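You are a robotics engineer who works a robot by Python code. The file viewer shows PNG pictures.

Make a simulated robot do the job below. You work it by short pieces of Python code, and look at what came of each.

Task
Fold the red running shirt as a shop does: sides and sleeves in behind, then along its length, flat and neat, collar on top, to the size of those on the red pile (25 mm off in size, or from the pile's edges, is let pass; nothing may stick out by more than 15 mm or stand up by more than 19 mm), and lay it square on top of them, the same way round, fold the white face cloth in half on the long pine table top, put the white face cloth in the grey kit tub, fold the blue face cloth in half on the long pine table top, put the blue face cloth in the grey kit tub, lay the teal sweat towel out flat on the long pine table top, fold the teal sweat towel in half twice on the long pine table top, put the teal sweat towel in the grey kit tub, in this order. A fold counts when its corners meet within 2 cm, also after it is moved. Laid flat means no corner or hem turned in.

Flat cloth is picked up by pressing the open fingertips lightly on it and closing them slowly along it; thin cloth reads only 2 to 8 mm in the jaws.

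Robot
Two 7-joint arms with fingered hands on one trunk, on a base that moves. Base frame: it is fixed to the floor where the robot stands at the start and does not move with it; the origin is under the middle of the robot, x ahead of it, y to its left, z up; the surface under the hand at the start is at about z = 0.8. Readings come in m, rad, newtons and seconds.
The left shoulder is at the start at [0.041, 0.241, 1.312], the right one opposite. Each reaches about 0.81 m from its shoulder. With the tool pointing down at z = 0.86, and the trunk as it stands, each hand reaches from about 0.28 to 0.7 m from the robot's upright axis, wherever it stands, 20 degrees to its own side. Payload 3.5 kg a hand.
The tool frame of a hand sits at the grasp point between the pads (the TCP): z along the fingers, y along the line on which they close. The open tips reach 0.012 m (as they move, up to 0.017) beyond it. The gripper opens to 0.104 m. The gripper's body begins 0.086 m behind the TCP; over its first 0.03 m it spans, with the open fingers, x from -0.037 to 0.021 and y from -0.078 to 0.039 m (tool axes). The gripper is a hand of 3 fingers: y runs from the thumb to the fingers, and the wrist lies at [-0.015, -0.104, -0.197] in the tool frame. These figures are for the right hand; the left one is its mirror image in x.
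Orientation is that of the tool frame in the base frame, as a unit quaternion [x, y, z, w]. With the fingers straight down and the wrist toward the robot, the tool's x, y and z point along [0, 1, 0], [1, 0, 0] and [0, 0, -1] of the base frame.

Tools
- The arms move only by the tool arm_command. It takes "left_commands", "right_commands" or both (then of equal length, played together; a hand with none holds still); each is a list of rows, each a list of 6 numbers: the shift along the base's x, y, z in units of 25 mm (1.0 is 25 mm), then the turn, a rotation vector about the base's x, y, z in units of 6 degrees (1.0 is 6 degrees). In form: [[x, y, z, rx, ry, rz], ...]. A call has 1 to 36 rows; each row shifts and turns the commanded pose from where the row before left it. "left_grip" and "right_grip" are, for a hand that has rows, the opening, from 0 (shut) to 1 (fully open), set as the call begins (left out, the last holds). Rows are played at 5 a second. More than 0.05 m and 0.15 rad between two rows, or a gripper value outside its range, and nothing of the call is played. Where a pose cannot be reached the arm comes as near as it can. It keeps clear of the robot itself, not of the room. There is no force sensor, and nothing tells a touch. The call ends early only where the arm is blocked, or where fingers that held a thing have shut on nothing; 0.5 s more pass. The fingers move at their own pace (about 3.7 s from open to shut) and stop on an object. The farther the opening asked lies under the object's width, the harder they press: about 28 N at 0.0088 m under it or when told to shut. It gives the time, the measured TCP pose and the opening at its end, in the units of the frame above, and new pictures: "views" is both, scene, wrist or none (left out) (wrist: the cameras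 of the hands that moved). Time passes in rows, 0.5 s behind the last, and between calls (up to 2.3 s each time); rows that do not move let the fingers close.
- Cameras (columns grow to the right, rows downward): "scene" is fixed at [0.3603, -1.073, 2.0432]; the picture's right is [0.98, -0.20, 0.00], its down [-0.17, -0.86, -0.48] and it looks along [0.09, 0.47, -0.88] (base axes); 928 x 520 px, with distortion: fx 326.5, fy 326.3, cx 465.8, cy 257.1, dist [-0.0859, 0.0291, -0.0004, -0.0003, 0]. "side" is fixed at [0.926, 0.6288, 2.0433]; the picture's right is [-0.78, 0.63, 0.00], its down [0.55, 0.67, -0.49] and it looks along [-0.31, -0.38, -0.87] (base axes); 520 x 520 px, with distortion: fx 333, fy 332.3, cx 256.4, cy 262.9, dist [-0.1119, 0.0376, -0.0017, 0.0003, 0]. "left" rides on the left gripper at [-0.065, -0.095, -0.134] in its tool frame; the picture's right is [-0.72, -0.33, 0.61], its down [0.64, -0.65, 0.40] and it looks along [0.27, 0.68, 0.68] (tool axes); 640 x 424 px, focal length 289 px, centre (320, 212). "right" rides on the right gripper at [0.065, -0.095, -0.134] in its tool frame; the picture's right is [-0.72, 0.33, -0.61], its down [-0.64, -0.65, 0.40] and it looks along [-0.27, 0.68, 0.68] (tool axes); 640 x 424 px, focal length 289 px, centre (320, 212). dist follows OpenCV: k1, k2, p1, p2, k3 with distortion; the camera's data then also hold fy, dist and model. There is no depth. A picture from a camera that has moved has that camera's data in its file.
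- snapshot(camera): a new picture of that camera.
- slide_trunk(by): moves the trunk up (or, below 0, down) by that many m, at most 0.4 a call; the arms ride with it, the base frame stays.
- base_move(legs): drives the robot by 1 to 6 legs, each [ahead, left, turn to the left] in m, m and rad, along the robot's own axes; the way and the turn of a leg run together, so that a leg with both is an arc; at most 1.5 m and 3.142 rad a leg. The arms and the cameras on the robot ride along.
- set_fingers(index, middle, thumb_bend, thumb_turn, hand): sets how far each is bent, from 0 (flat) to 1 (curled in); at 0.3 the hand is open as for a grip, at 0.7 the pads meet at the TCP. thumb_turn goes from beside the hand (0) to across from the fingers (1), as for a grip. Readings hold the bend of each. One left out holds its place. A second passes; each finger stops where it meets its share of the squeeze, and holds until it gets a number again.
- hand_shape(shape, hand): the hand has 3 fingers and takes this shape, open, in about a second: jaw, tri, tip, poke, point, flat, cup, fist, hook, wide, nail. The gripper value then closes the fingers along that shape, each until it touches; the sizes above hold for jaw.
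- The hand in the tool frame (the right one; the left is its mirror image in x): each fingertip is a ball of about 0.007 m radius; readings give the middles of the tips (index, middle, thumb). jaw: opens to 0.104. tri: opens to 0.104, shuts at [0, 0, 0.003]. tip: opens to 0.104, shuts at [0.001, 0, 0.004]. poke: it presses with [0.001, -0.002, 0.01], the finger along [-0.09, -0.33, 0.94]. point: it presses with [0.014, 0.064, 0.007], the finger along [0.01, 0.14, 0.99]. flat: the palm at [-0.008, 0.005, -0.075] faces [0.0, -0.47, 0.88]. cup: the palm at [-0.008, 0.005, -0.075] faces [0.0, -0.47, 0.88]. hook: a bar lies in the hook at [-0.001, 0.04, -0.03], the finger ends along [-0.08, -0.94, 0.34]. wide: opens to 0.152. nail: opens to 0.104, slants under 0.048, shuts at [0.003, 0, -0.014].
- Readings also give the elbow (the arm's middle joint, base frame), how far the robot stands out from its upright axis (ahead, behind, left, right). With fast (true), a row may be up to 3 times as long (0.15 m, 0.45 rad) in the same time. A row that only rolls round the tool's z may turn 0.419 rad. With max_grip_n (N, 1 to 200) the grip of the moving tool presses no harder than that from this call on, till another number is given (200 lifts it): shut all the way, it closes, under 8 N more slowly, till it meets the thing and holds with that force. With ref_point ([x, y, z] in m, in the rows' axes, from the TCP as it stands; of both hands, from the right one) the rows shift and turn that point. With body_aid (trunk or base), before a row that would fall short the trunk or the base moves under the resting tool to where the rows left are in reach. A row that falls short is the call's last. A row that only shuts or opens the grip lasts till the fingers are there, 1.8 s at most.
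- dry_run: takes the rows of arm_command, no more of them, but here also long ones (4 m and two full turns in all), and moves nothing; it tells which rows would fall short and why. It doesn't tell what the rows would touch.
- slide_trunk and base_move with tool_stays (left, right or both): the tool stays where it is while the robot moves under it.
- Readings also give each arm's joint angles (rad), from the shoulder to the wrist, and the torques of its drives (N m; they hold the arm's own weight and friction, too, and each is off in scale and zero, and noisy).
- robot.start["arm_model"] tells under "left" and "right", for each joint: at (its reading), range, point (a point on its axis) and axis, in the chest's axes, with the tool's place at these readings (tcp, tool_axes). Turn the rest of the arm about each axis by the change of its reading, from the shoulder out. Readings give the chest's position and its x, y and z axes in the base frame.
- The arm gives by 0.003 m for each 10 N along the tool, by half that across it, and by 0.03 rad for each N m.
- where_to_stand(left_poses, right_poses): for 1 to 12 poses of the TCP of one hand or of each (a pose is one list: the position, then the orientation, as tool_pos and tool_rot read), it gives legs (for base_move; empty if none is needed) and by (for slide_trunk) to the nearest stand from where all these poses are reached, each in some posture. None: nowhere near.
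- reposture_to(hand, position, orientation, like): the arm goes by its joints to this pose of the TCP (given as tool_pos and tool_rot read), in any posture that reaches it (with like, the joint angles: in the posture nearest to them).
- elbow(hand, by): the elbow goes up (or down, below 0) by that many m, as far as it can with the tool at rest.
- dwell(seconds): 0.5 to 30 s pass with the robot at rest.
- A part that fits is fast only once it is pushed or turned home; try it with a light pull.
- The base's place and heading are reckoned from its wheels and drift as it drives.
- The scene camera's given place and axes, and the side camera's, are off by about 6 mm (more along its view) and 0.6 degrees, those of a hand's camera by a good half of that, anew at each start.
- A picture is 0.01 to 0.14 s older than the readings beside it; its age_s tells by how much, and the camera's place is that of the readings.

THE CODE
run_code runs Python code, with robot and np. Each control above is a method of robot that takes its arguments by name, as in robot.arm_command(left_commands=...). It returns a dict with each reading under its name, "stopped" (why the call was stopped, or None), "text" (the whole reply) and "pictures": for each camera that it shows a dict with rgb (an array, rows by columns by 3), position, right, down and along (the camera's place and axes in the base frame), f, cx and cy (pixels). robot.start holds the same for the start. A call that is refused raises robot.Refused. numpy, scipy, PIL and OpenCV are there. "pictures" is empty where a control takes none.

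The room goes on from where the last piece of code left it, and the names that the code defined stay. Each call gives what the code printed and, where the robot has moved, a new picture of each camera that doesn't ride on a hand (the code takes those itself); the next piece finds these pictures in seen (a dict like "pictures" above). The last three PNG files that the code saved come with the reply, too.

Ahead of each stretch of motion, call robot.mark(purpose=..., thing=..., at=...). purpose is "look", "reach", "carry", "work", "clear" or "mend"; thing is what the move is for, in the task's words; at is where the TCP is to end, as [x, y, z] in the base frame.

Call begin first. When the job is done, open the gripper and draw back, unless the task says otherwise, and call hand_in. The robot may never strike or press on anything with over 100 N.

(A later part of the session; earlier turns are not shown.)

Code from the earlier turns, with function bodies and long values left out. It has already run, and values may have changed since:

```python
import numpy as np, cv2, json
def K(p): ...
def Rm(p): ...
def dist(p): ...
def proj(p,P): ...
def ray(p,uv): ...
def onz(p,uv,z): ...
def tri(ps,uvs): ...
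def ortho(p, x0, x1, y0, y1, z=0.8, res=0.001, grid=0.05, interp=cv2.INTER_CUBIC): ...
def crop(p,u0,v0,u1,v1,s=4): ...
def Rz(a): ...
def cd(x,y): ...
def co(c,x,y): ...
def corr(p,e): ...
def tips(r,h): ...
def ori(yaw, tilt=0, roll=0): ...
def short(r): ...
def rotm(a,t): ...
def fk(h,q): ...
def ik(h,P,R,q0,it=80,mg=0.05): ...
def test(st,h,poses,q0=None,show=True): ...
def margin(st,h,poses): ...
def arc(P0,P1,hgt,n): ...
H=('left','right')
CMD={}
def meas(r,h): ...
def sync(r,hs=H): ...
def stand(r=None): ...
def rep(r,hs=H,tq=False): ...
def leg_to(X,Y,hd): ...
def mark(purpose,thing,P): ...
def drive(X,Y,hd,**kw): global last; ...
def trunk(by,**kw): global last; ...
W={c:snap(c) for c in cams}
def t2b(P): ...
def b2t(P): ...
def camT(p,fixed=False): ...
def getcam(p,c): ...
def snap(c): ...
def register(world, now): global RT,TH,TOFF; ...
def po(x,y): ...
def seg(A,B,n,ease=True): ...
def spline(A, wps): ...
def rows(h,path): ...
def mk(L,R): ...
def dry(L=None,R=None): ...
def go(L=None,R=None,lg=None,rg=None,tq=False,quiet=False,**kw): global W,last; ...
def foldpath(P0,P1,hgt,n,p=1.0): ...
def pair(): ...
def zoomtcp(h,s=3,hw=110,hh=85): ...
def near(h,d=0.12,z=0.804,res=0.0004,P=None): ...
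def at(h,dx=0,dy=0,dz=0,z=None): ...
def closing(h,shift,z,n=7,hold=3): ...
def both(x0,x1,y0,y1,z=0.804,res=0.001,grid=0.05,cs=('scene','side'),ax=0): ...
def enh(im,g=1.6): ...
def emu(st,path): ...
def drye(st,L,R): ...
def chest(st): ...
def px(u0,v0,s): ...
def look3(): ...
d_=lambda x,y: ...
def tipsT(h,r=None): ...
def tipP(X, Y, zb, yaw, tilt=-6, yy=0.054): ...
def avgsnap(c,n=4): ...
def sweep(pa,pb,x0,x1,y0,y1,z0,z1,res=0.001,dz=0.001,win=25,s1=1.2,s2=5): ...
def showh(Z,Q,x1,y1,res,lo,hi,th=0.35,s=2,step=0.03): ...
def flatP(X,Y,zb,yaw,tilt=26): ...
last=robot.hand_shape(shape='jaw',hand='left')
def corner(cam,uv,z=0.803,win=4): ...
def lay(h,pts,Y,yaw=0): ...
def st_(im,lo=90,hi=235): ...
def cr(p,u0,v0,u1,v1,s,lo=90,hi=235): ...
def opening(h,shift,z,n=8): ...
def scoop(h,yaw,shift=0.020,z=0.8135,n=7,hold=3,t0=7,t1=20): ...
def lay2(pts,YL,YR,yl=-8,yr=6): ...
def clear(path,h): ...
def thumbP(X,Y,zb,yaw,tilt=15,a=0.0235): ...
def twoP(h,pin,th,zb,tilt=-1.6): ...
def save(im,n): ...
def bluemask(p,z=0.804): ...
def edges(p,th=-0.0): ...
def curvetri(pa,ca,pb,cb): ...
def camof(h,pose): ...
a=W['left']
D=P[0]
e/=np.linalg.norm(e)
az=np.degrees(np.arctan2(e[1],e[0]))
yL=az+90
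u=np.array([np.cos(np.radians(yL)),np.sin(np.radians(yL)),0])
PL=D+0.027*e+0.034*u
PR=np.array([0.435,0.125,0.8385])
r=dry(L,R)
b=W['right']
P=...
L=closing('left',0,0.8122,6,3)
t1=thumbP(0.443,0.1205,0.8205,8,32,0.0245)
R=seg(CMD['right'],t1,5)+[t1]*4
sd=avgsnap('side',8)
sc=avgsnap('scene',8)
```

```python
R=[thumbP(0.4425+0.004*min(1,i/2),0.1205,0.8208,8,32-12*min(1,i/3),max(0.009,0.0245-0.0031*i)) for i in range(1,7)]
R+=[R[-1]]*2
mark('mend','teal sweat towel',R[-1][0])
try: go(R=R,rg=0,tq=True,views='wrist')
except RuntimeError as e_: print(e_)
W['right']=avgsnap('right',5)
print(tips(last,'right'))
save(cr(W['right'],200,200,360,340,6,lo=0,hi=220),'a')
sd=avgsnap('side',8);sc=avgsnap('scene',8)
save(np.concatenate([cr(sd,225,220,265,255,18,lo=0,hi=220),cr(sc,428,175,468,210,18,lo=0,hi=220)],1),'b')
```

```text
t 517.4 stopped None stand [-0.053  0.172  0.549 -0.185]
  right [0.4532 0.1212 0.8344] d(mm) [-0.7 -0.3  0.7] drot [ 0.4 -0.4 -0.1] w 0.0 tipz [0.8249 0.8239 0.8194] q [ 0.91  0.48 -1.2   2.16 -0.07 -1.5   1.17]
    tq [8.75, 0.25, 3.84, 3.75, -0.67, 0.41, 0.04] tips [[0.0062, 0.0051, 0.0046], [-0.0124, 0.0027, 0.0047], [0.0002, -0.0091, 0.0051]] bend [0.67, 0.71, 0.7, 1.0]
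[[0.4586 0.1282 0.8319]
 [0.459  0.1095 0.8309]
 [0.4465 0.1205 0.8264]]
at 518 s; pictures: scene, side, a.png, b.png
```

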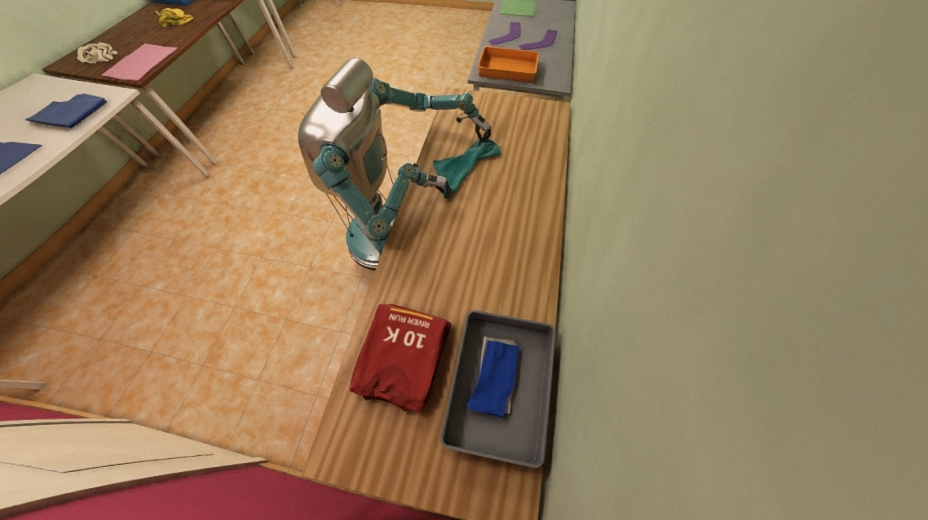

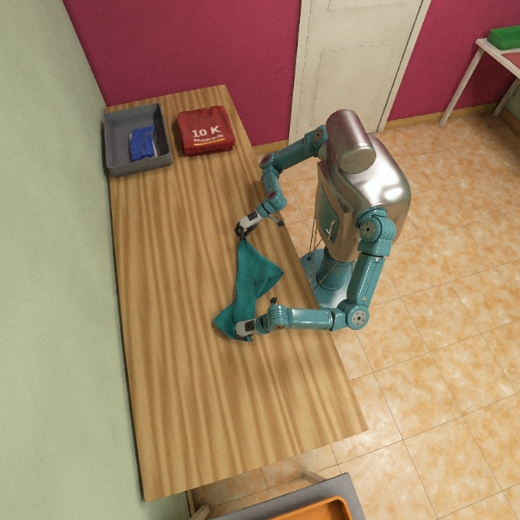

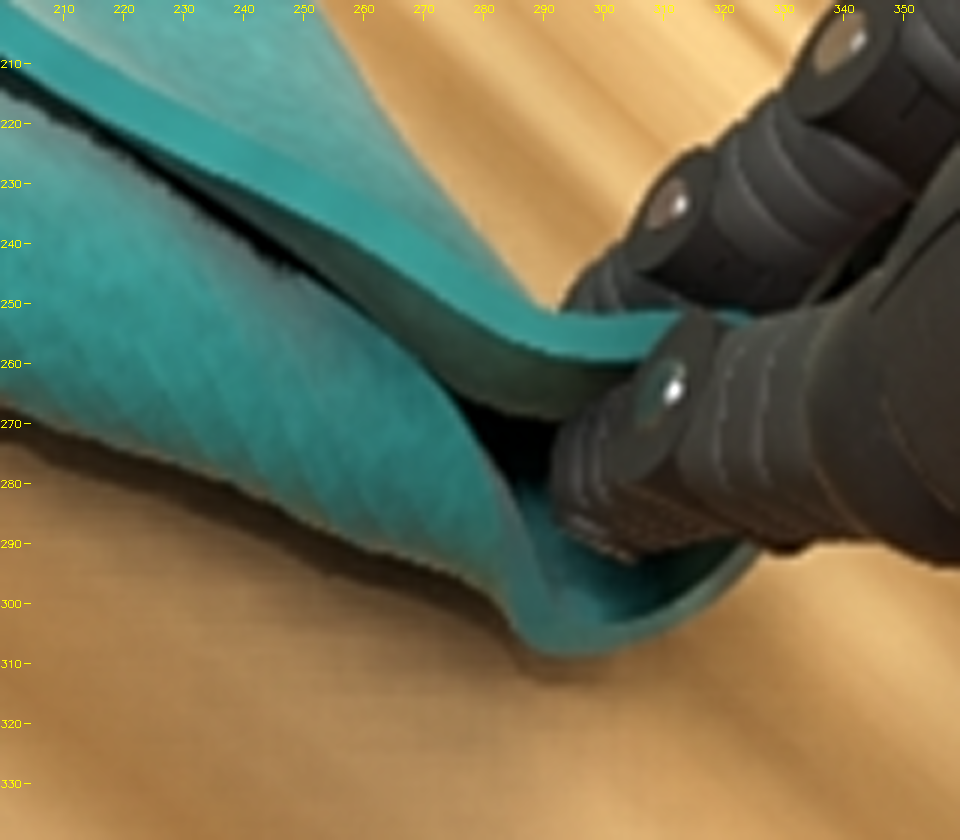

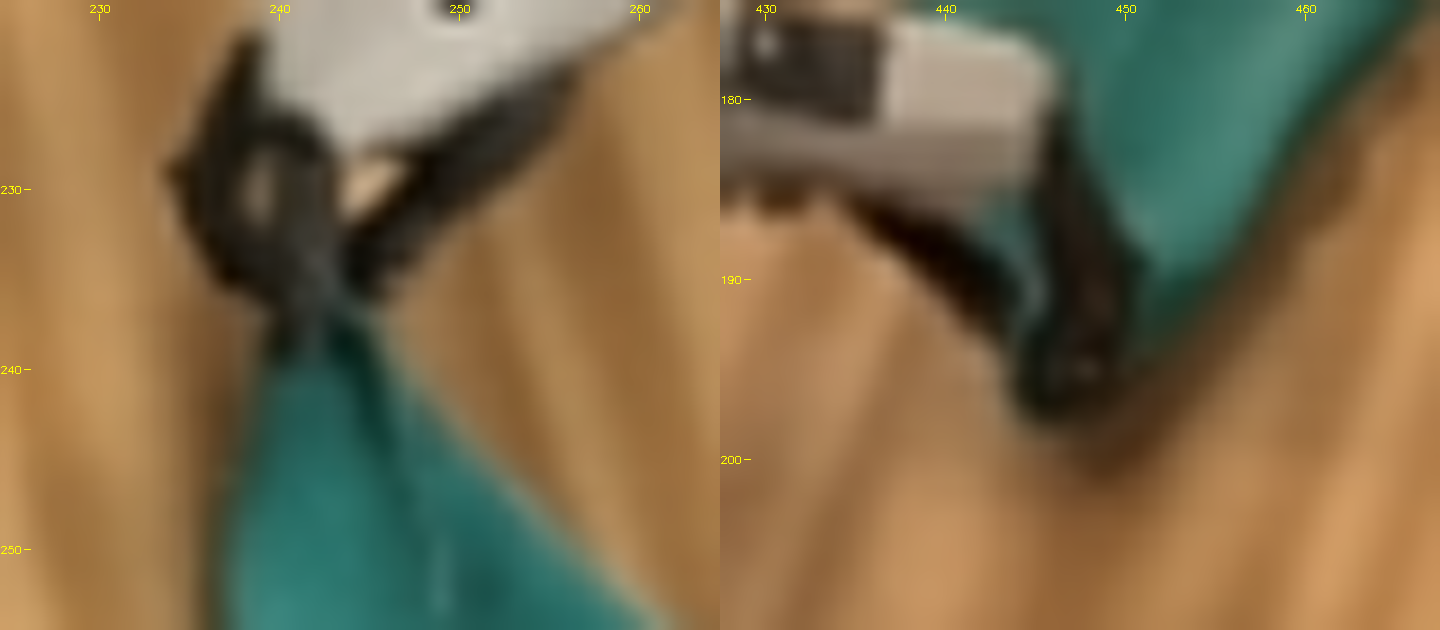

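```python
L=spline(CMD['left'],[(np.array([0.548,0.548,0.86]),ori(-10,5),3),(np.array([0.57,0.53,0.97]),ori(-8,14),5),(np.array([0.65,0.455,1.12]),ori(-3,28),7),(np.array([0.75,0.395,1.135]),ori(0,36),8)])
R=spline(CMD['right'],[(np.array([0.457,0.119,0.868]),ori(6,20),3),(np.array([0.50,0.096,0.97]),ori(3,22),5),(np.array([0.62,0.016,1.12]),ori(3,30),7),(np.array([0.75,-0.045,1.135]),ori(5,36),8)])
print([round(float(np.linalg.norm(p[0]-q[0])),3) for p,q in zip(L,R)],margin(stand(),'left',L),margin(stand(),'right',R))
r=dry(L,R)
assert 'fall short' not in r['text']
mark('work','teal sweat towel',R[-1][0])
try: go(L,R,tq=True,views='wrist')
except RuntimeError as e_: print(e_)
for c in ('left','right','side','scene'): W[c]=avgsnap(c,4)
save(np.concatenate([W['left']['rgb'],W['right']['rgb']],1),'a')
save(cr(W['side'],130,160,260,320,6,lo=0,hi=220),'b')
save(cr(W['scene'],460,70,580,250,5,lo=0,hi=220),'c')
```

```text
[0.438, 0.438, 0.439, 0.439, 0.439, 0.439, 0.439, 0.44, 0.44, 0.44, 0.44, 0.44, 0.44, 0.44, 0.44, 0.44, 0.44, 0.44, 0.44, 0.44, 0.44, 0.44, 0.44] 0.045529940391926926 0.047935171840208346
every row is in reach
left fingertips at the last pose, as now bent (base frame): [[0.84, 0.093, 1.133], [0.849, 0.107, 1.134], [0.832, 0.104, 1.126]]
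right fingertips at the last pose, as now bent (base frame): [[0.676, -0.299, 1.134], [0.669, -0.316, 1.133], [0.664, -0.302, 1.127]]
t 522.7 stopped None stand [-0.053  0.172  0.549 -0.186]
  left [0.7502 0.3945 1.135 ] d(mm) [ 0.2 -0.5  0. ] drot [ 0.2  0.1 -0.2] w 0.0 tipz [1.1254 1.1272 1.119 ] q [ 1.53  0.26 -0.51  1.1   0.31 -1.04  0.35]
    tq [22.74, 0.47, 3.71, 4.52, -0.46, 1.02, 0.23] tips [[-0.008, 0.0017, 0.0044], [0.0098, 0.005, 0.0046], [-0.0001, -0.0111, 0.0031]] bend [0.7, 0.7, 0.67, 1.0]
  right [ 0.7494 -0.045   1.1349] d(mm) [-0.6 -0.  -0.1] drot [ 0.2 -0.1 -0.1] w 0.0 tipz [1.1258 1.1246 1.1198] q [ 1.58  0.39 -0.7   1.12  0.53 -0.96  0.38]
    tq [14.84, 1.04, 3.49, 3.84, -0.31, 0.97, 0.09] tips [[0.0073, 0.0036, 0.0053], [-0.0127, 0.002, 0.0055], [-0.0004, -0.007, 0.0049]] bend [0.68, 0.71, 0.7, 1.0]
at 527 s; pictures: scene, side, a.png, b.png, c.png
```

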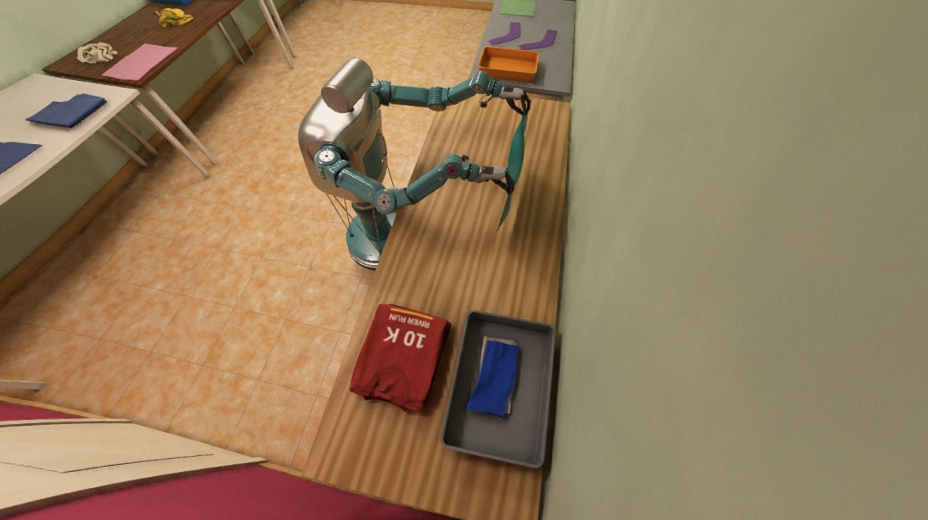

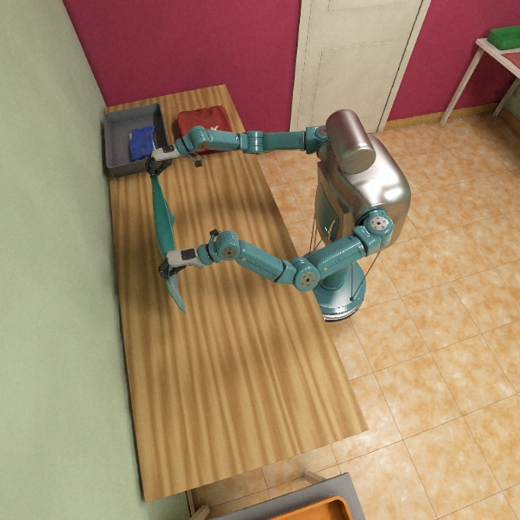

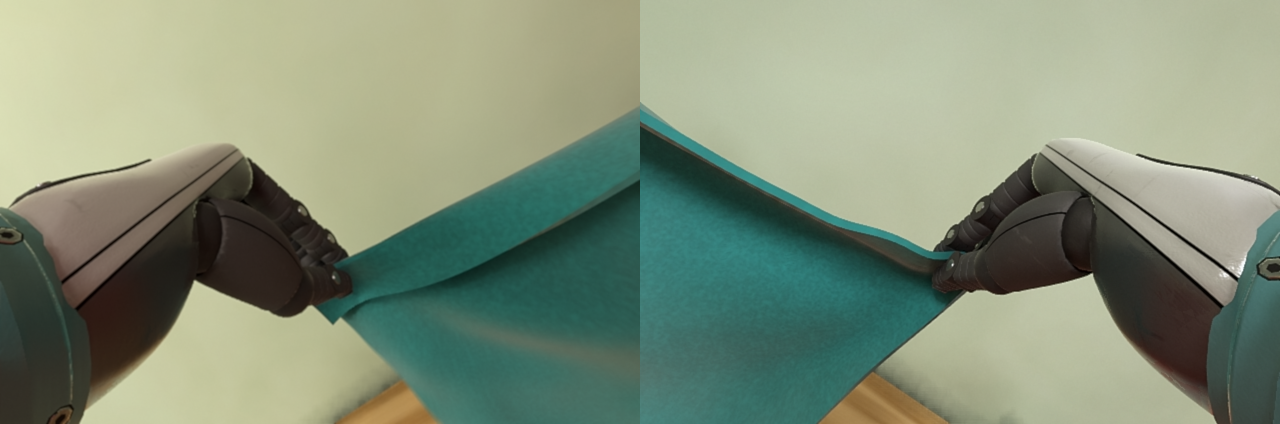

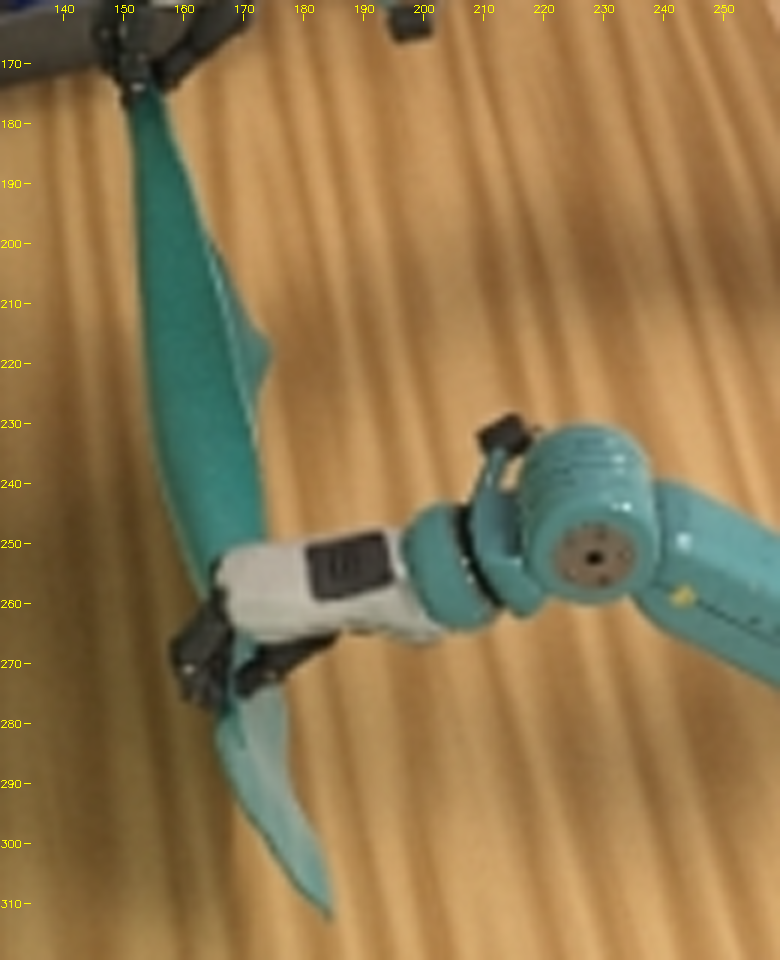

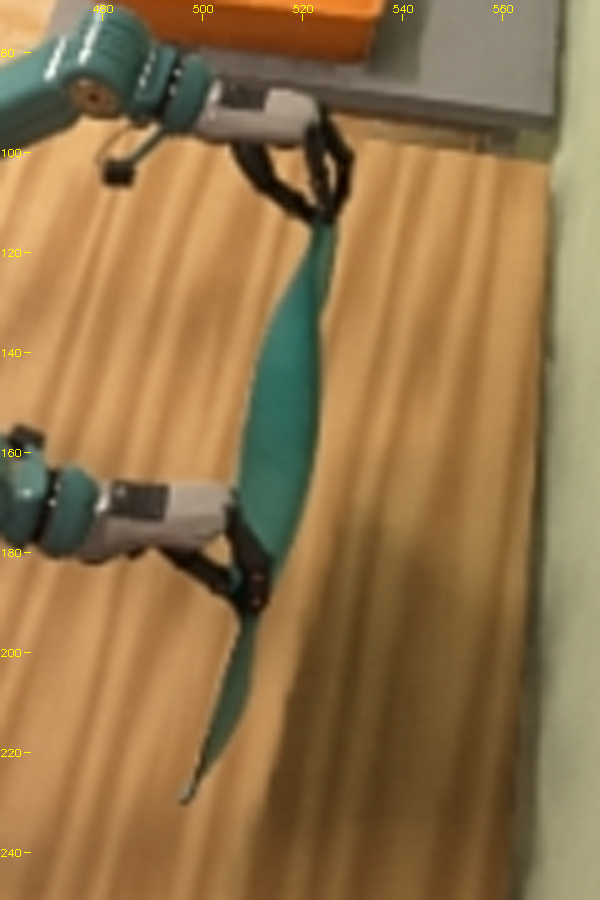

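```python
sd=W['side'];sc=W['scene']
print(tri([sd,sc],[(174.5,218),(496.3,230.3)]))
print(onz(sd,[(184,313)],0.85),onz(sd,[(184,313)],0.87))
print(proj(sd,tips(last,'right')),proj(sd,tips(last,'left')),proj(sc,tips(last,'right')),proj(sc,tips(last,'left')))
for X,t in ((0.33,5),(0.35,5),(0.33,15),(0.36,20)):
    print(X,t,margin(stand(),'left',[(np.array([X,0.395,0.835]),ori(0,t))]))
```

```text
(array([ 0.7093, -0.0511,  0.8507]), [0.0006, 0.0006])
[[0.7489 0.4125 0.85  ]] [[0.7466 0.4213 0.87  ]]
[[147.4764 178.0325]
 [146.8461 174.6294]
 [149.7639 177.1251]] [[163.4671 272.89  ]
 [163.267  277.6848]
 [167.817  275.1216]] [[514.9227 186.392 ]
 [514.3365 190.7826]
 [512.2242 188.8613]] [[526.8786 113.0998]
 [528.0207 110.2638]
 [524.3021 112.8527]]
0.33 5 -0.04324288371301718
0.35 5 -0.02560471925608021
0.33 15 -0.05495898680321459
0.36 20 -0.033562440217307254
at 527 s; pictures: none, as the robot has not moved
```

```python
wl=tri([sd,sc],[(167.3,276),(524,112.8)]);wr=tri([sd,sc],[(152.8,174.5),(509,190.3)])
nl=tips(last,'left');nr=tips(last,'right');nl=(nl[:2].mean(0)+nl[2])/2;nr=(nr[:2].mean(0)+nr[2])/2
print(wl,nl,wr,nr)
```

```text
(array([0.7434, 0.3965, 1.1249]), [0.0017, 0.0017]) [0.7493 0.3949 1.1297] (array([ 0.7348, -0.0553,  1.1273]), [0.0012, 0.0012]) [ 0.7509 -0.0465  1.1295]
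at 527 s; pictures: none, as the robot has not moved
```

```python
register([wl[0][:2],wr[0][:2]],[nl[:2],nr[:2]])
s=stand();print(s,CMD['left'][0],CMD['right'][0])
YL,YR=0.392,-0.051
pts=[(0.722,1.090,35,3),(0.668,1.062,33,3),(0.59,0.995,28,4),(0.495,0.915,20,5),(0.41,0.860,9,5)]
L=lay('left',pts+[(0.388,0.840,2,3)],YL,0);R=lay('right',pts+[(0.385,0.838,8,3)],YR,5)
print(margin(s,'left',L),margin(s,'right',R))
r=dry(L,R)
```

```text
reg 1.2959741120162973 [ 0.015 -0.013  0.   ] res [[-0.0, 5.2], [0.0, -5.2]]
(np.float64(-0.06414759035787017), np.float64(0.1864416808842978), np.float64(-0.7474644376614217), -0.18579999999999997) [0.744  0.3913 1.135 ] [ 0.7341 -0.0486  1.135 ]
0.015958850431055438 0.011932197161542535
every row is in reach
left fingertips at the last pose, as now bent (base frame): [[0.508, 0.226, 0.836], [0.517, 0.24, 0.835], [0.498, 0.238, 0.837]]
right fingertips at the last pose, as now bent (base frame): [[0.349, -0.171, 0.834], [0.341, -0.19, 0.834], [0.336, -0.175, 0.832]]
at 527 s; pictures: scene, side
```

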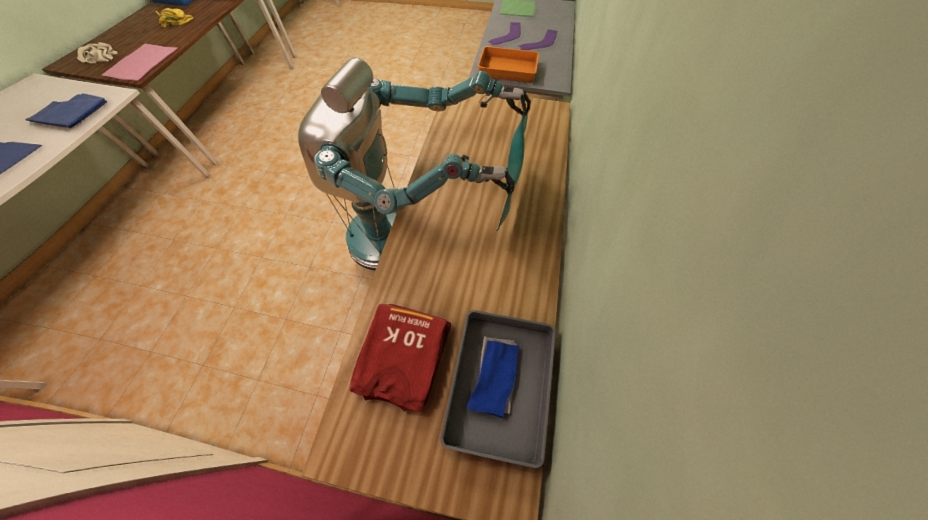

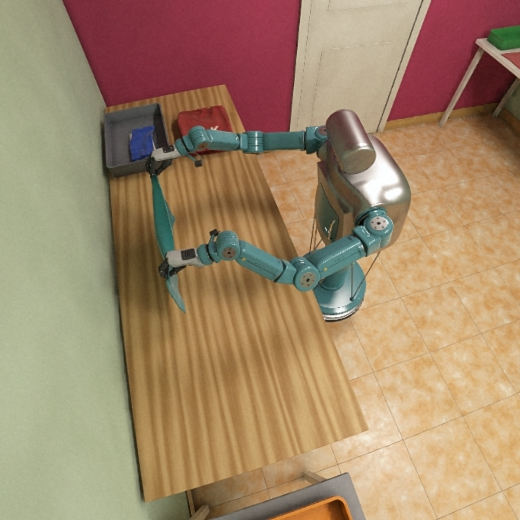

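```python
pts=[(0.722,1.090,35,3),(0.668,1.062,33,3),(0.59,0.995,28,4),(0.495,0.915,20,5)]
L=lay('left',pts+[(0.397,0.862,4,7)],YL,0);R=lay('right',pts+[(0.395,0.858,8,7)],YR,5)
r=dry(L,R)
assert 'fall short' not in r['text']
mark('work','teal sweat towel',R[-1][0])
try: go(L,R,tq=True,views='wrist')
except RuntimeError as e_: print(e_)
for c in ('left','right','side','scene'): W[c]=avgsnap(c,4)
save(np.concatenate([W['left']['rgb'],W['right']['rgb']],1),'a')
save(st_(ortho(W['side'],0.30,0.74,-0.14,0.48,0.805,0.0005,grid=0.05),0,220),'b')
save(cr(W['scene'],400,130,510,240,8,lo=0,hi=220),'c')
```

```text
every row is in reach
left fingertips at the last pose, as now bent (base frame): [[0.517, 0.223, 0.858], [0.526, 0.236, 0.858], [0.506, 0.234, 0.858]]
right fingertips at the last pose, as now bent (base frame): [[0.358, -0.175, 0.854], [0.35, -0.194, 0.854], [0.346, -0.179, 0.853]]
t 531.6 stopped None stand [-0.064  0.186 -0.747 -0.185]
  left [0.397  0.3914 0.8622] d(mm) [-0.  -0.6  0.2] drot [ 0.2 -0.  -0.1] w 0.0 tipz [0.8511 0.8499 0.8513] q [ 0.54  0.64 -0.45  2.42  0.34 -1.76  0.77]
    tq [9.48, 2.47, 4.38, 3.59, -0.56, 0.53, 0.16] tips [[-0.0059, 0.0003, 0.0041], [0.0096, 0.0043, 0.0056], [-0.0001, -0.0111, 0.0031]] bend [0.7, 0.7, 0.67, 1.0]
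  right [ 0.3941 -0.0518  0.8582] d(mm) [-0.9 -0.8  0.2] drot [0.2 0.  0.1] w 0.0 tipz [0.8465 0.8463 0.8454] q [ 0.66  1.04 -0.69  2.43  0.48 -1.36  0.98]
    tq [6.98, 4.74, 4.23, 2.48, -0.42, 0.28, -0.04] tips [[0.0073, 0.0036, 0.0053], [-0.0119, 0.0018, 0.0052], [-0.0004, -0.007, 0.0049]] bend [0.68, 0.71, 0.7, 1.0]
at 532 s; pictures: scene, side, a.png, b.png, c.png
```

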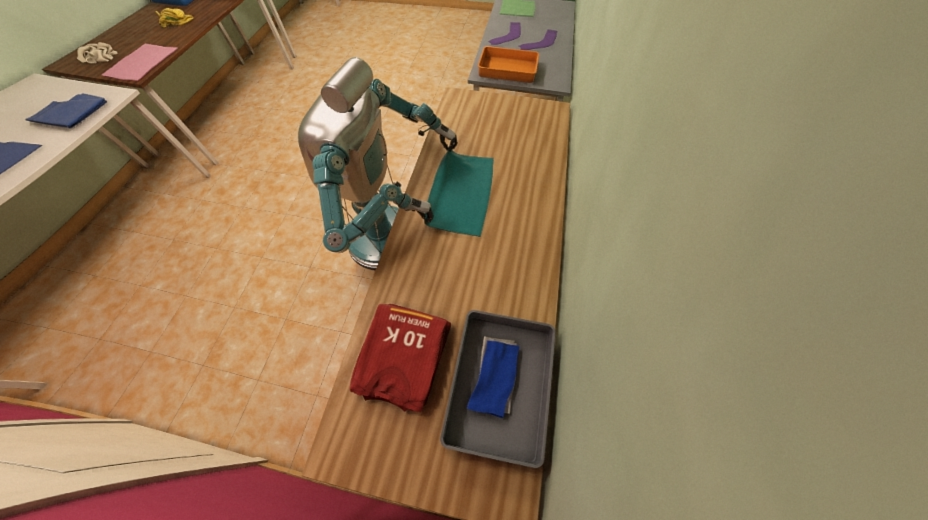

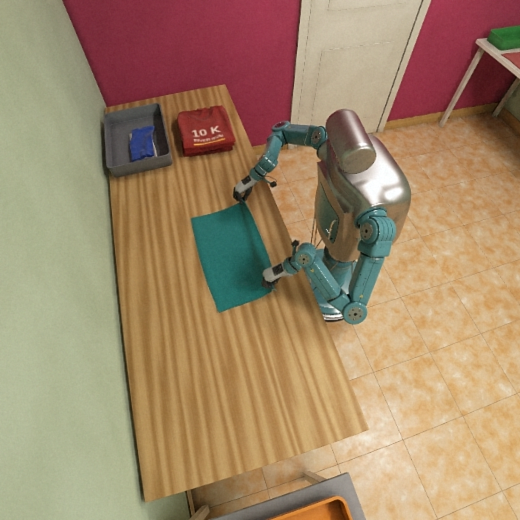

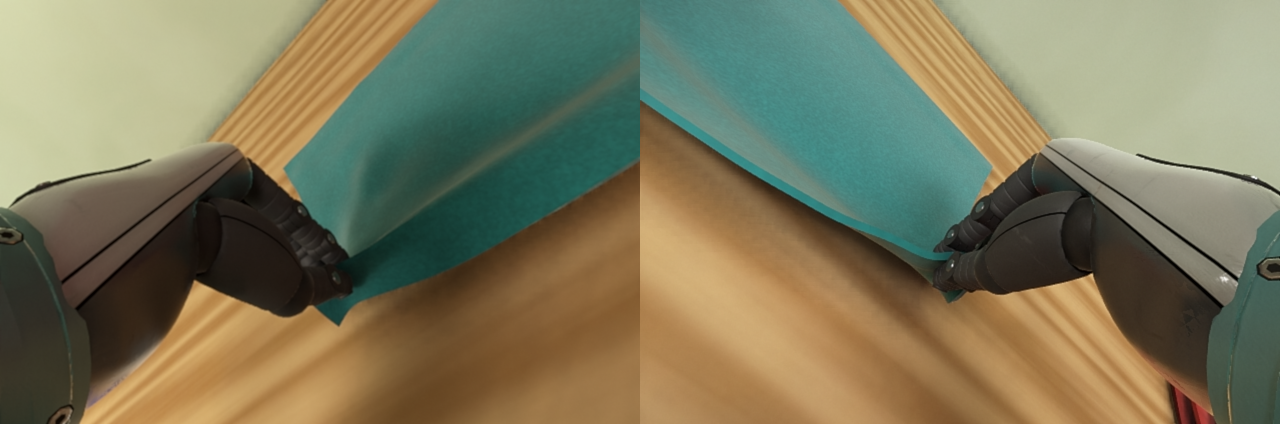

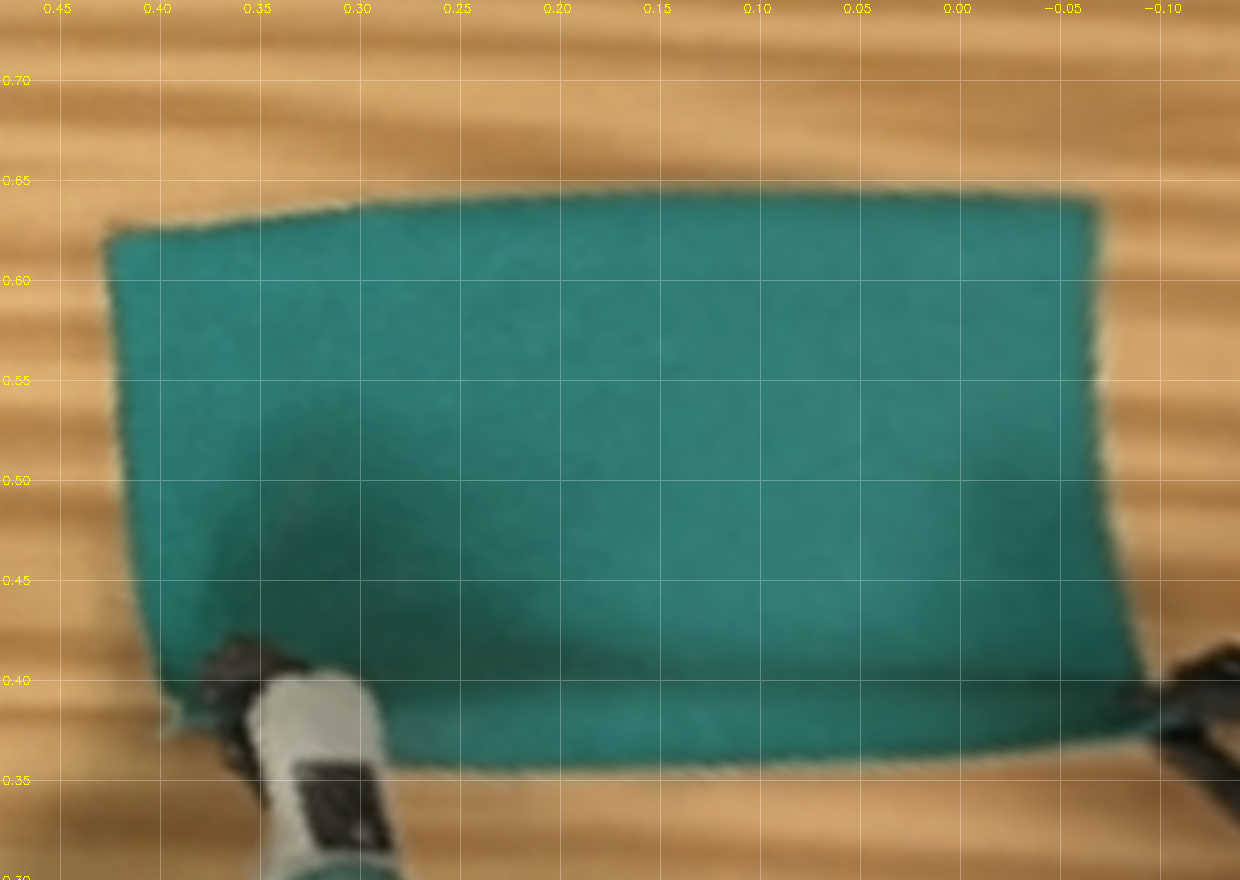

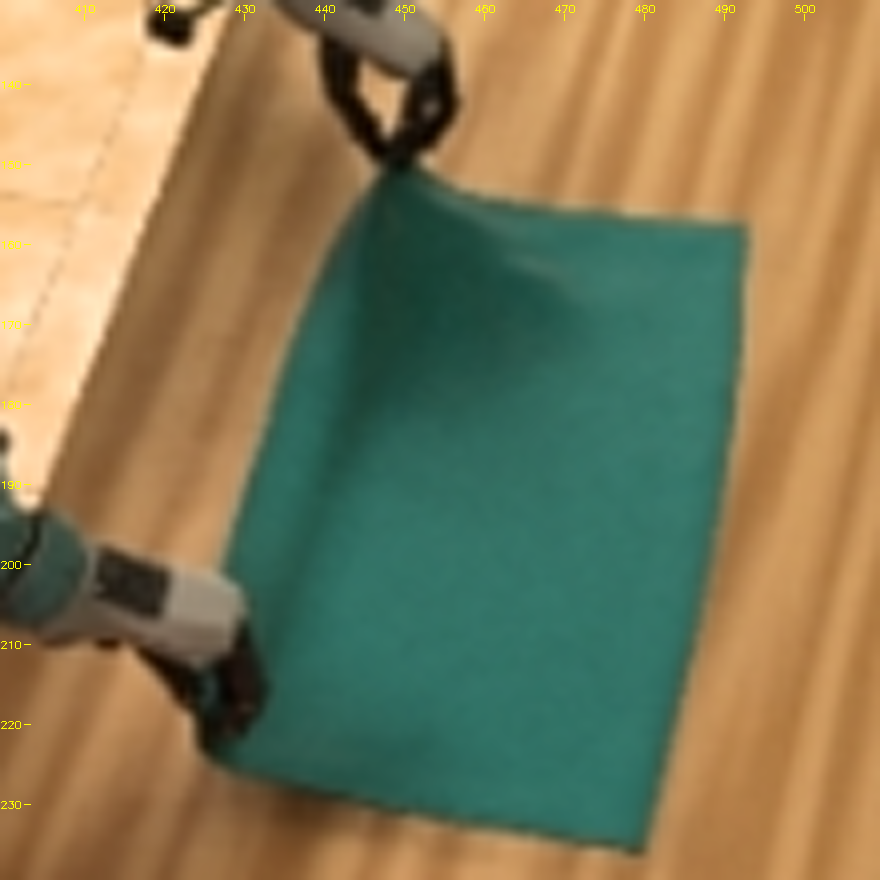

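```python
L=lay('left',[(0.383,0.835,2,4)],YL,0);R=lay('right',[(0.378,0.828,6,4)],YR,5)
mark('work','teal sweat towel',R[-1][0])
r=dry(L,R)
assert 'fall short' not in r['text']
go(L,R,views='none')
L=spline(CMD['left'],[(np.array([0.383,YL,0.838]),ori(0,2),5),(np.array([0.39,YL,0.875]),ori(0,3),3),(np.array([0.45,0.37,0.94]),ori(-20,4),6)])
R=spline(CMD['right'],[(np.array([0.378,YR,0.832]),ori(5,6),5),(np.array([0.388,YR,0.87]),ori(5,5),3),(np.array([0.45,-0.03,0.94]),ori(22,4),6)])
r=dry(L,R)
assert 'fall short' not in r['text']
mark('clear','teal sweat towel',R[-1][0])
try: go(L,R,lg=0.45,rg=0.45,views='wrist')
except RuntimeError as e_: print(e_)
for c in ('left','right','side','scene'): W[c]=avgsnap(c,4)
save(np.concatenate([W['left']['rgb'],W['right']['rgb']],1),'a')
save(st_(ortho(W['side'],0.30,0.74,-0.14,0.48,0.805,0.0005,grid=0.05),0,220),'b')
save(st_(ortho(W['scene'],0.30,0.74,-0.14,0.48,0.805,0.0005,grid=0.05),0,220),'c')
```

```text
every row is in reach
left fingertips at the last pose, as now bent (base frame): [[0.503, 0.229, 0.831], [0.511, 0.242, 0.83], [0.493, 0.24, 0.832]]
right fingertips at the last pose, as now bent (base frame): [[0.342, -0.169, 0.824], [0.335, -0.186, 0.824], [0.33, -0.172, 0.823]]
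t 532.9 stopped None stand [-0.064  0.186 -0.747 -0.185]
  left [0.3831 0.3918 0.8349] d(mm) [ 0.1 -0.2 -0.1] drot [ 0.2 -0.2 -0.1] w 0.0 tipz [0.8238 0.8225 0.8244] q [ 0.45  0.66 -0.47  2.42  0.3  -1.71  0.78]
  right [ 0.3772 -0.0518  0.8288] d(mm) [-0.8 -0.8  0.8] drot [-0.1 -0.2  0.1] w 0.0 tipz [0.8169 0.8168 0.8162] q [ 0.57  1.05 -0.72  2.43  0.41 -1.33  1.  ]
every row is in reach
left fingertips at the last pose, as now bent (base frame): [[0.555, 0.184, 0.936], [0.568, 0.194, 0.935], [0.55, 0.198, 0.936]]
right fingertips at the last pose, as now bent (base frame): [[0.415, -0.174, 0.936], [0.413, -0.193, 0.936], [0.404, -0.181, 0.935]]
t 537.0 stopped None stand [-0.064  0.186 -0.747 -0.186]
  left [0.45   0.3696 0.94  ] d(mm) [-0.  -0.4  0. ] drot [ 0.4 -0.1  0.2] w 0.0465 tipz [0.9309 0.9312 0.9282] q [ 0.87  0.59 -0.4   2.21  0.73 -1.75  0.45]
  right [ 0.4495 -0.0302  0.9408] d(mm) [-0.5 -0.2  0.8] drot [ 0.  -0.1 -0. ] w 0.0473 tipz [0.9324 0.9319 0.9284] q [ 1.03  0.89 -0.64  2.17  0.96 -1.45  0.53]
at 537 s; pictures: scene, side, a.png, b.png, c.png
```

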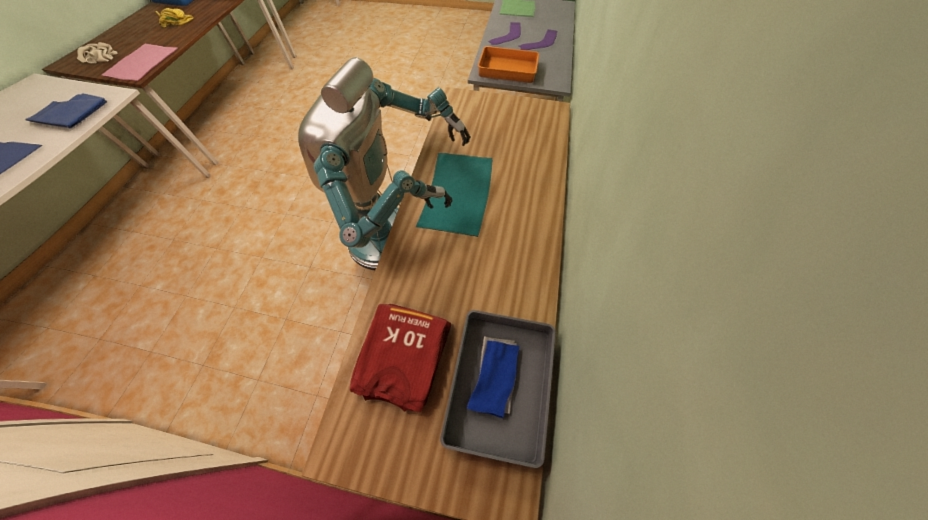

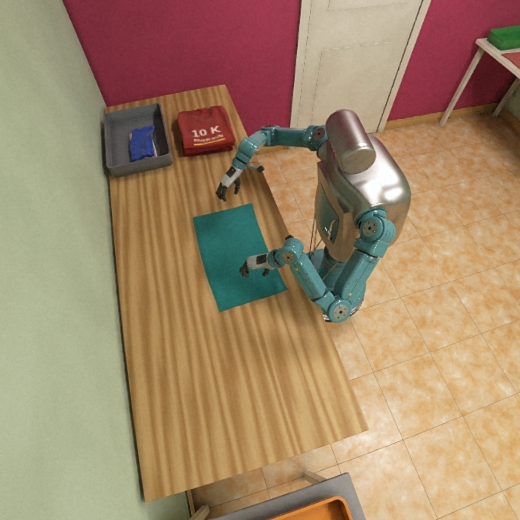

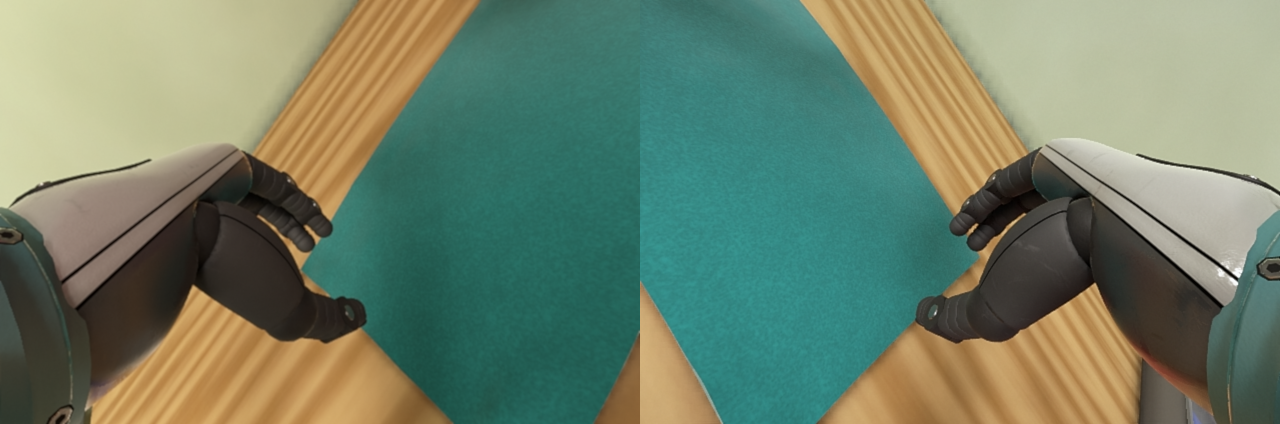

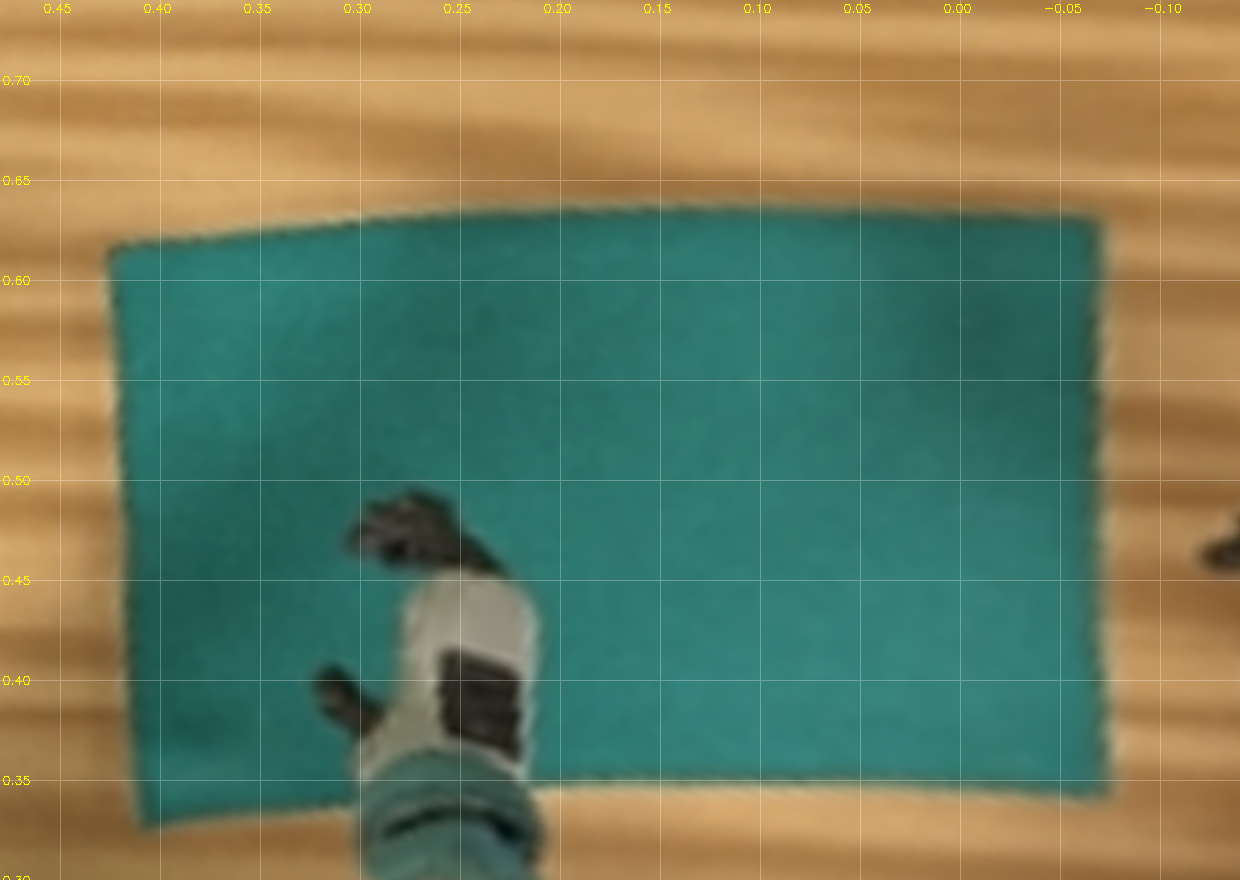

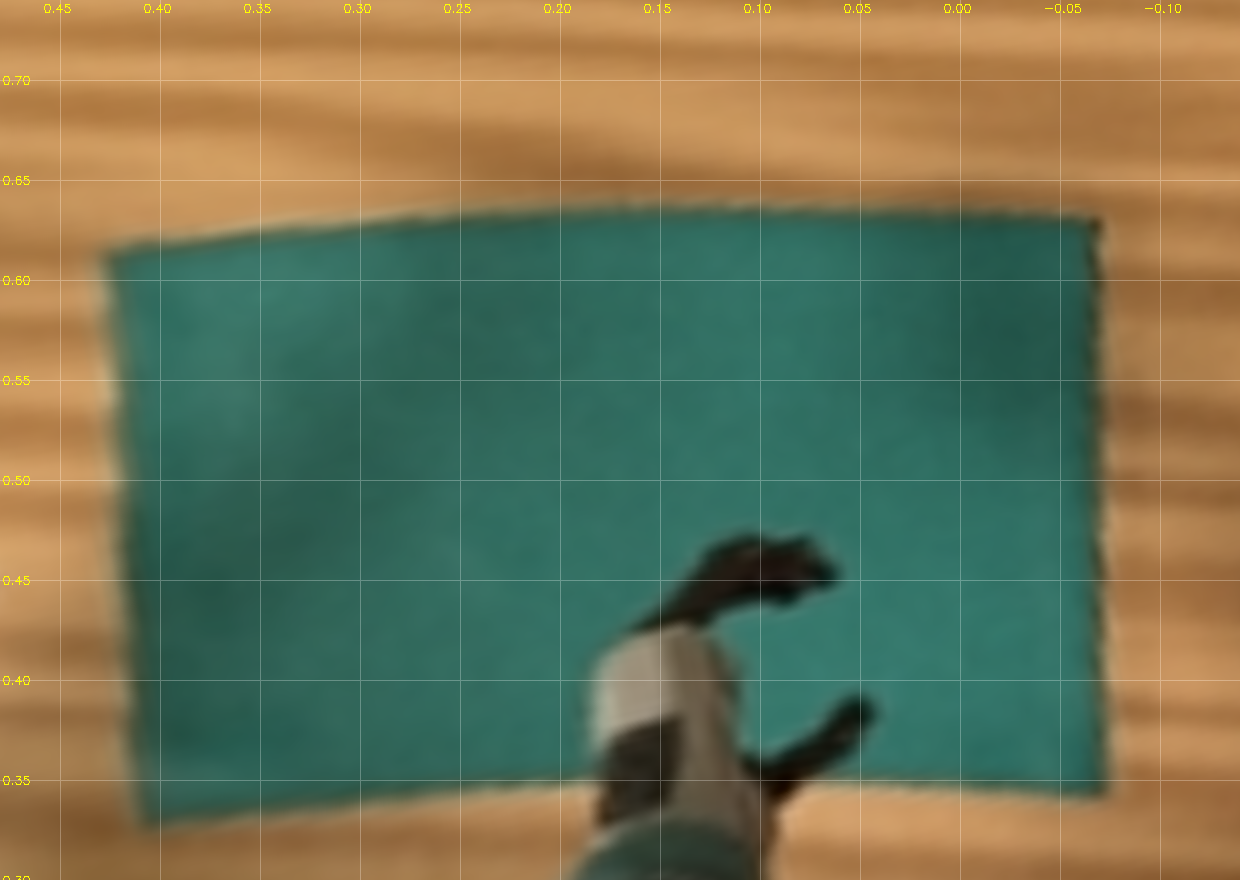

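```python
def tealness(p,x0,x1,y0,y1,z=0.804,res=0.001):
    im=ortho(p,x0,x1,y0,y1,z,res,grid=0,interp=cv2.INTER_LINEAR).astype(np.float32)
    return (im[...,1]-im[...,0])/(im.sum(2)+20),im
def scanedge(p,P0,dirv,z=0.804,span=0.015):
    # first point along dirv (from inside to outside) where teal ends
    P0=np.array(P0,float);dirv=np.array(dirv,float);t=np.arange(-span,span,0.0002);n=np.array([-dirv[1],dirv[0]])
    vals=[]
    for o in (-0.003,0,0.003):
        Q=np.c_[P0+np.outer(t,dirv)+o*n,np.full(len(t),z)];uv=proj(p,Q).astype(np.float32)
        h_,w_=p['rgb'].shape[:2]
        if uv.min()<1 or uv[:,0].max()>w_-2 or uv[:,1].max()>h_-2: return None
        vals.append(cv2.remap(p['rgb'].astype(np.float32),uv[None,:,0],uv[None,:,1],cv2.INTER_LINEAR)[0])
    v=np.mean(vals,0);R_=v[:,0];G=v[:,1]
    if (G[:15]-R_[:15]).mean()<25 or (R_[-15:]-G[-15:]).mean()<10: return None
    lo,hi=R_[:15].mean(),R_[-15:].mean();i=np.where(R_>(lo+hi)/2)[0][0]
    return P0+t[i]*dirv
sd=avgsnap('side',8);sc=avgsnap('scene',8);a=avgsnap('left',4);b=avgsnap('right',4)
def show_edges(cams):
    for X in (0.345,0.375,0.43,0.48,0.53,0.58,0.605):
        row=[]
        for c in cams:
            l=scanedge(c,(X,0.418),(0,1));r_=scanedge(c,(X,-0.071),(0,-1));row.append((None if l is None else round(float(l[1]),4),None if r_ is None else round(float(r_[1]),4)))
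        print('X',X,row)
    for Y in (-0.05,0,0.05,0.1,0.14,0.17,0.2,0.25,0.3,0.35,0.4):
        row=[]
        for c in cams:
            f=scanedge(c,(0.629,Y),(1,0),span=0.02);n=scanedge(c,(0.34,Y),(-1,0),span=0.02);row.append((None if f is None else round(float(f[0]),4),None if n is None else round(float(n[0]),4)))
        print('Y',Y,row)
show_edges((sd,sc,a,b))
```

```text
X 0.345 [(0.412, -0.075), (None, None), (None, None), (None, None)]
X 0.375 [(0.415, -0.0734), (0.4174, -0.0728), (None, None), (None, None)]
X 0.43 [(0.4176, -0.071), (0.4178, -0.071), (0.4186, None), (None, -0.069)]
X 0.48 [(0.4176, -0.0704), (0.4208, -0.07), (0.4198, None), (None, -0.0676)]
X 0.53 [(0.421, -0.07), (0.4218, -0.07), (None, None), (None, None)]
X 0.58 [(0.4234, -0.0704), (0.423, -0.0698), (0.425, None), (None, -0.0676)]
X 0.605 [(0.4248, -0.072), (0.4258, -0.0696), (0.427, None), (None, -0.0688)]
Y -0.05 [(0.6338, 0.3418), (0.633, 0.341), (None, None), (None, None)]
Y 0 [(0.635, 0.345), (0.6354, 0.3454), (0.6374, None), (0.6368, None)]
Y 0.05 [(0.636, 0.3476), (0.6358, 0.348), (0.6386, None), (0.6392, None)]
Y 0.1 [(0.6368, 0.3484), (0.6364, None), (0.6388, None), (0.6396, None)]
Y 0.14 [(0.6366, 0.3484), (0.6362, None), (0.6384, None), (0.6396, None)]
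Y 0.17 [(0.636, 0.3492), (0.636, None), (0.6384, None), (0.6396, None)]
Y 0.2 [(0.6354, 0.3482), (0.635, 0.3484), (0.6378, None), (0.6388, None)]
Y 0.25 [(0.634, None), (0.6326, 0.3446), (0.635, None), (0.6362, None)]
Y 0.3 [(0.63, None), (0.6286, 0.3388), (0.6324, None), (0.6342, None)]
Y 0.35 [(0.6256, 0.3334), (0.6252, 0.3336), (0.6256, None), (0.6278, None)]
Y 0.4 [(0.6212, 0.3272), (0.62, 0.3278), (None, None), (None, None)]
at 537 s; pictures: none, as the robot has not moved
```

```python
names=['ori','go','drive','register','closing','opening','scoop','lay','lay2','spline','seg','at','margin','emu','dry','clear','scanedge','ortho','thumbP','tipP','mark','stand','avgsnap','show_edges','cr','st_','onz','tri','proj','camof','tips','flatP','twoP']
print(stand(), CMD, H)
```

```text
ori (yaw, tilt=0, roll=0)
drive (X, Y, hd, **kw)
register (world, now)
closing (h, shift, z, n=7, hold=3)
opening (h, shift, z, n=8)
scoop (h, yaw, shift=0.02, z=0.8135, n=7, hold=3, t0=7, t1=20)
lay (h, pts, Y, yaw=0)
lay2 (pts, YL, YR, yl=-8, yr=6)
spline (A, wps)
seg (A, B, n, ease=True)
at (h, dx=0, dy=0, dz=0, z=None)
margin (st, h, poses)
emu (st, path)
dry (L=None, R=None)
clear (path, h)
scanedge (p, P0, dirv, z=0.804, span=0.015)
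ortho (p, x0, x1, y0, y1, z=0.8, res=0.001, grid=0.05, interp=2)
thumbP (X, Y, zb, yaw, tilt=15, a=0.0235)
tipP (X, Y, zb, yaw, tilt=-6, yy=0.054)
mark (purpose, thing, P)
stand (r=None)
avgsnap (c, n=4)
show_edges (cams)
cr (p, u0, v0, u1, v1, s, lo=90, hi=235)
st_ (im, lo=90, hi=235)
onz (p, uv, z)
tri (ps, uvs)
proj (p, P)
camof (h, pose)
tips (r, h)
flatP (X, Y, zb, yaw, tilt=26)
twoP (h, pin, th, zb, tilt=-1.6)
(np.float64(-0.06424049555837268), np.float64(0.18640468596951767), np.float64(-0.7474644376614217), -0.18579999999999997) {'left': (array([0.45, 0.37, 0.94]), array([[ 0.342 ,  0.9374,  0.0655],
       [ 0.9397, -0.3412, -0.0239],
       [ 0.    ,  0.0698, -0.9976]])), 'right': (array([ 0.45, -0.03,  0.94]), array([[-0.3746,  0.9249,  0.0647],
       [ 0.9272,  0.3737,  0.0261],
       [-0.    ,  0.0698, -0.9976]]))} ('left', 'right')
at 537 s; pictures: none, as the robot has not moved
```

```python
sc=avgsnap('scene',3); sd=avgsnap('side',3)
save(sc['rgb'],'a'); save(sd['rgb'],'b')
```

```text
at 537 s; pictures: a.png, b.png
```

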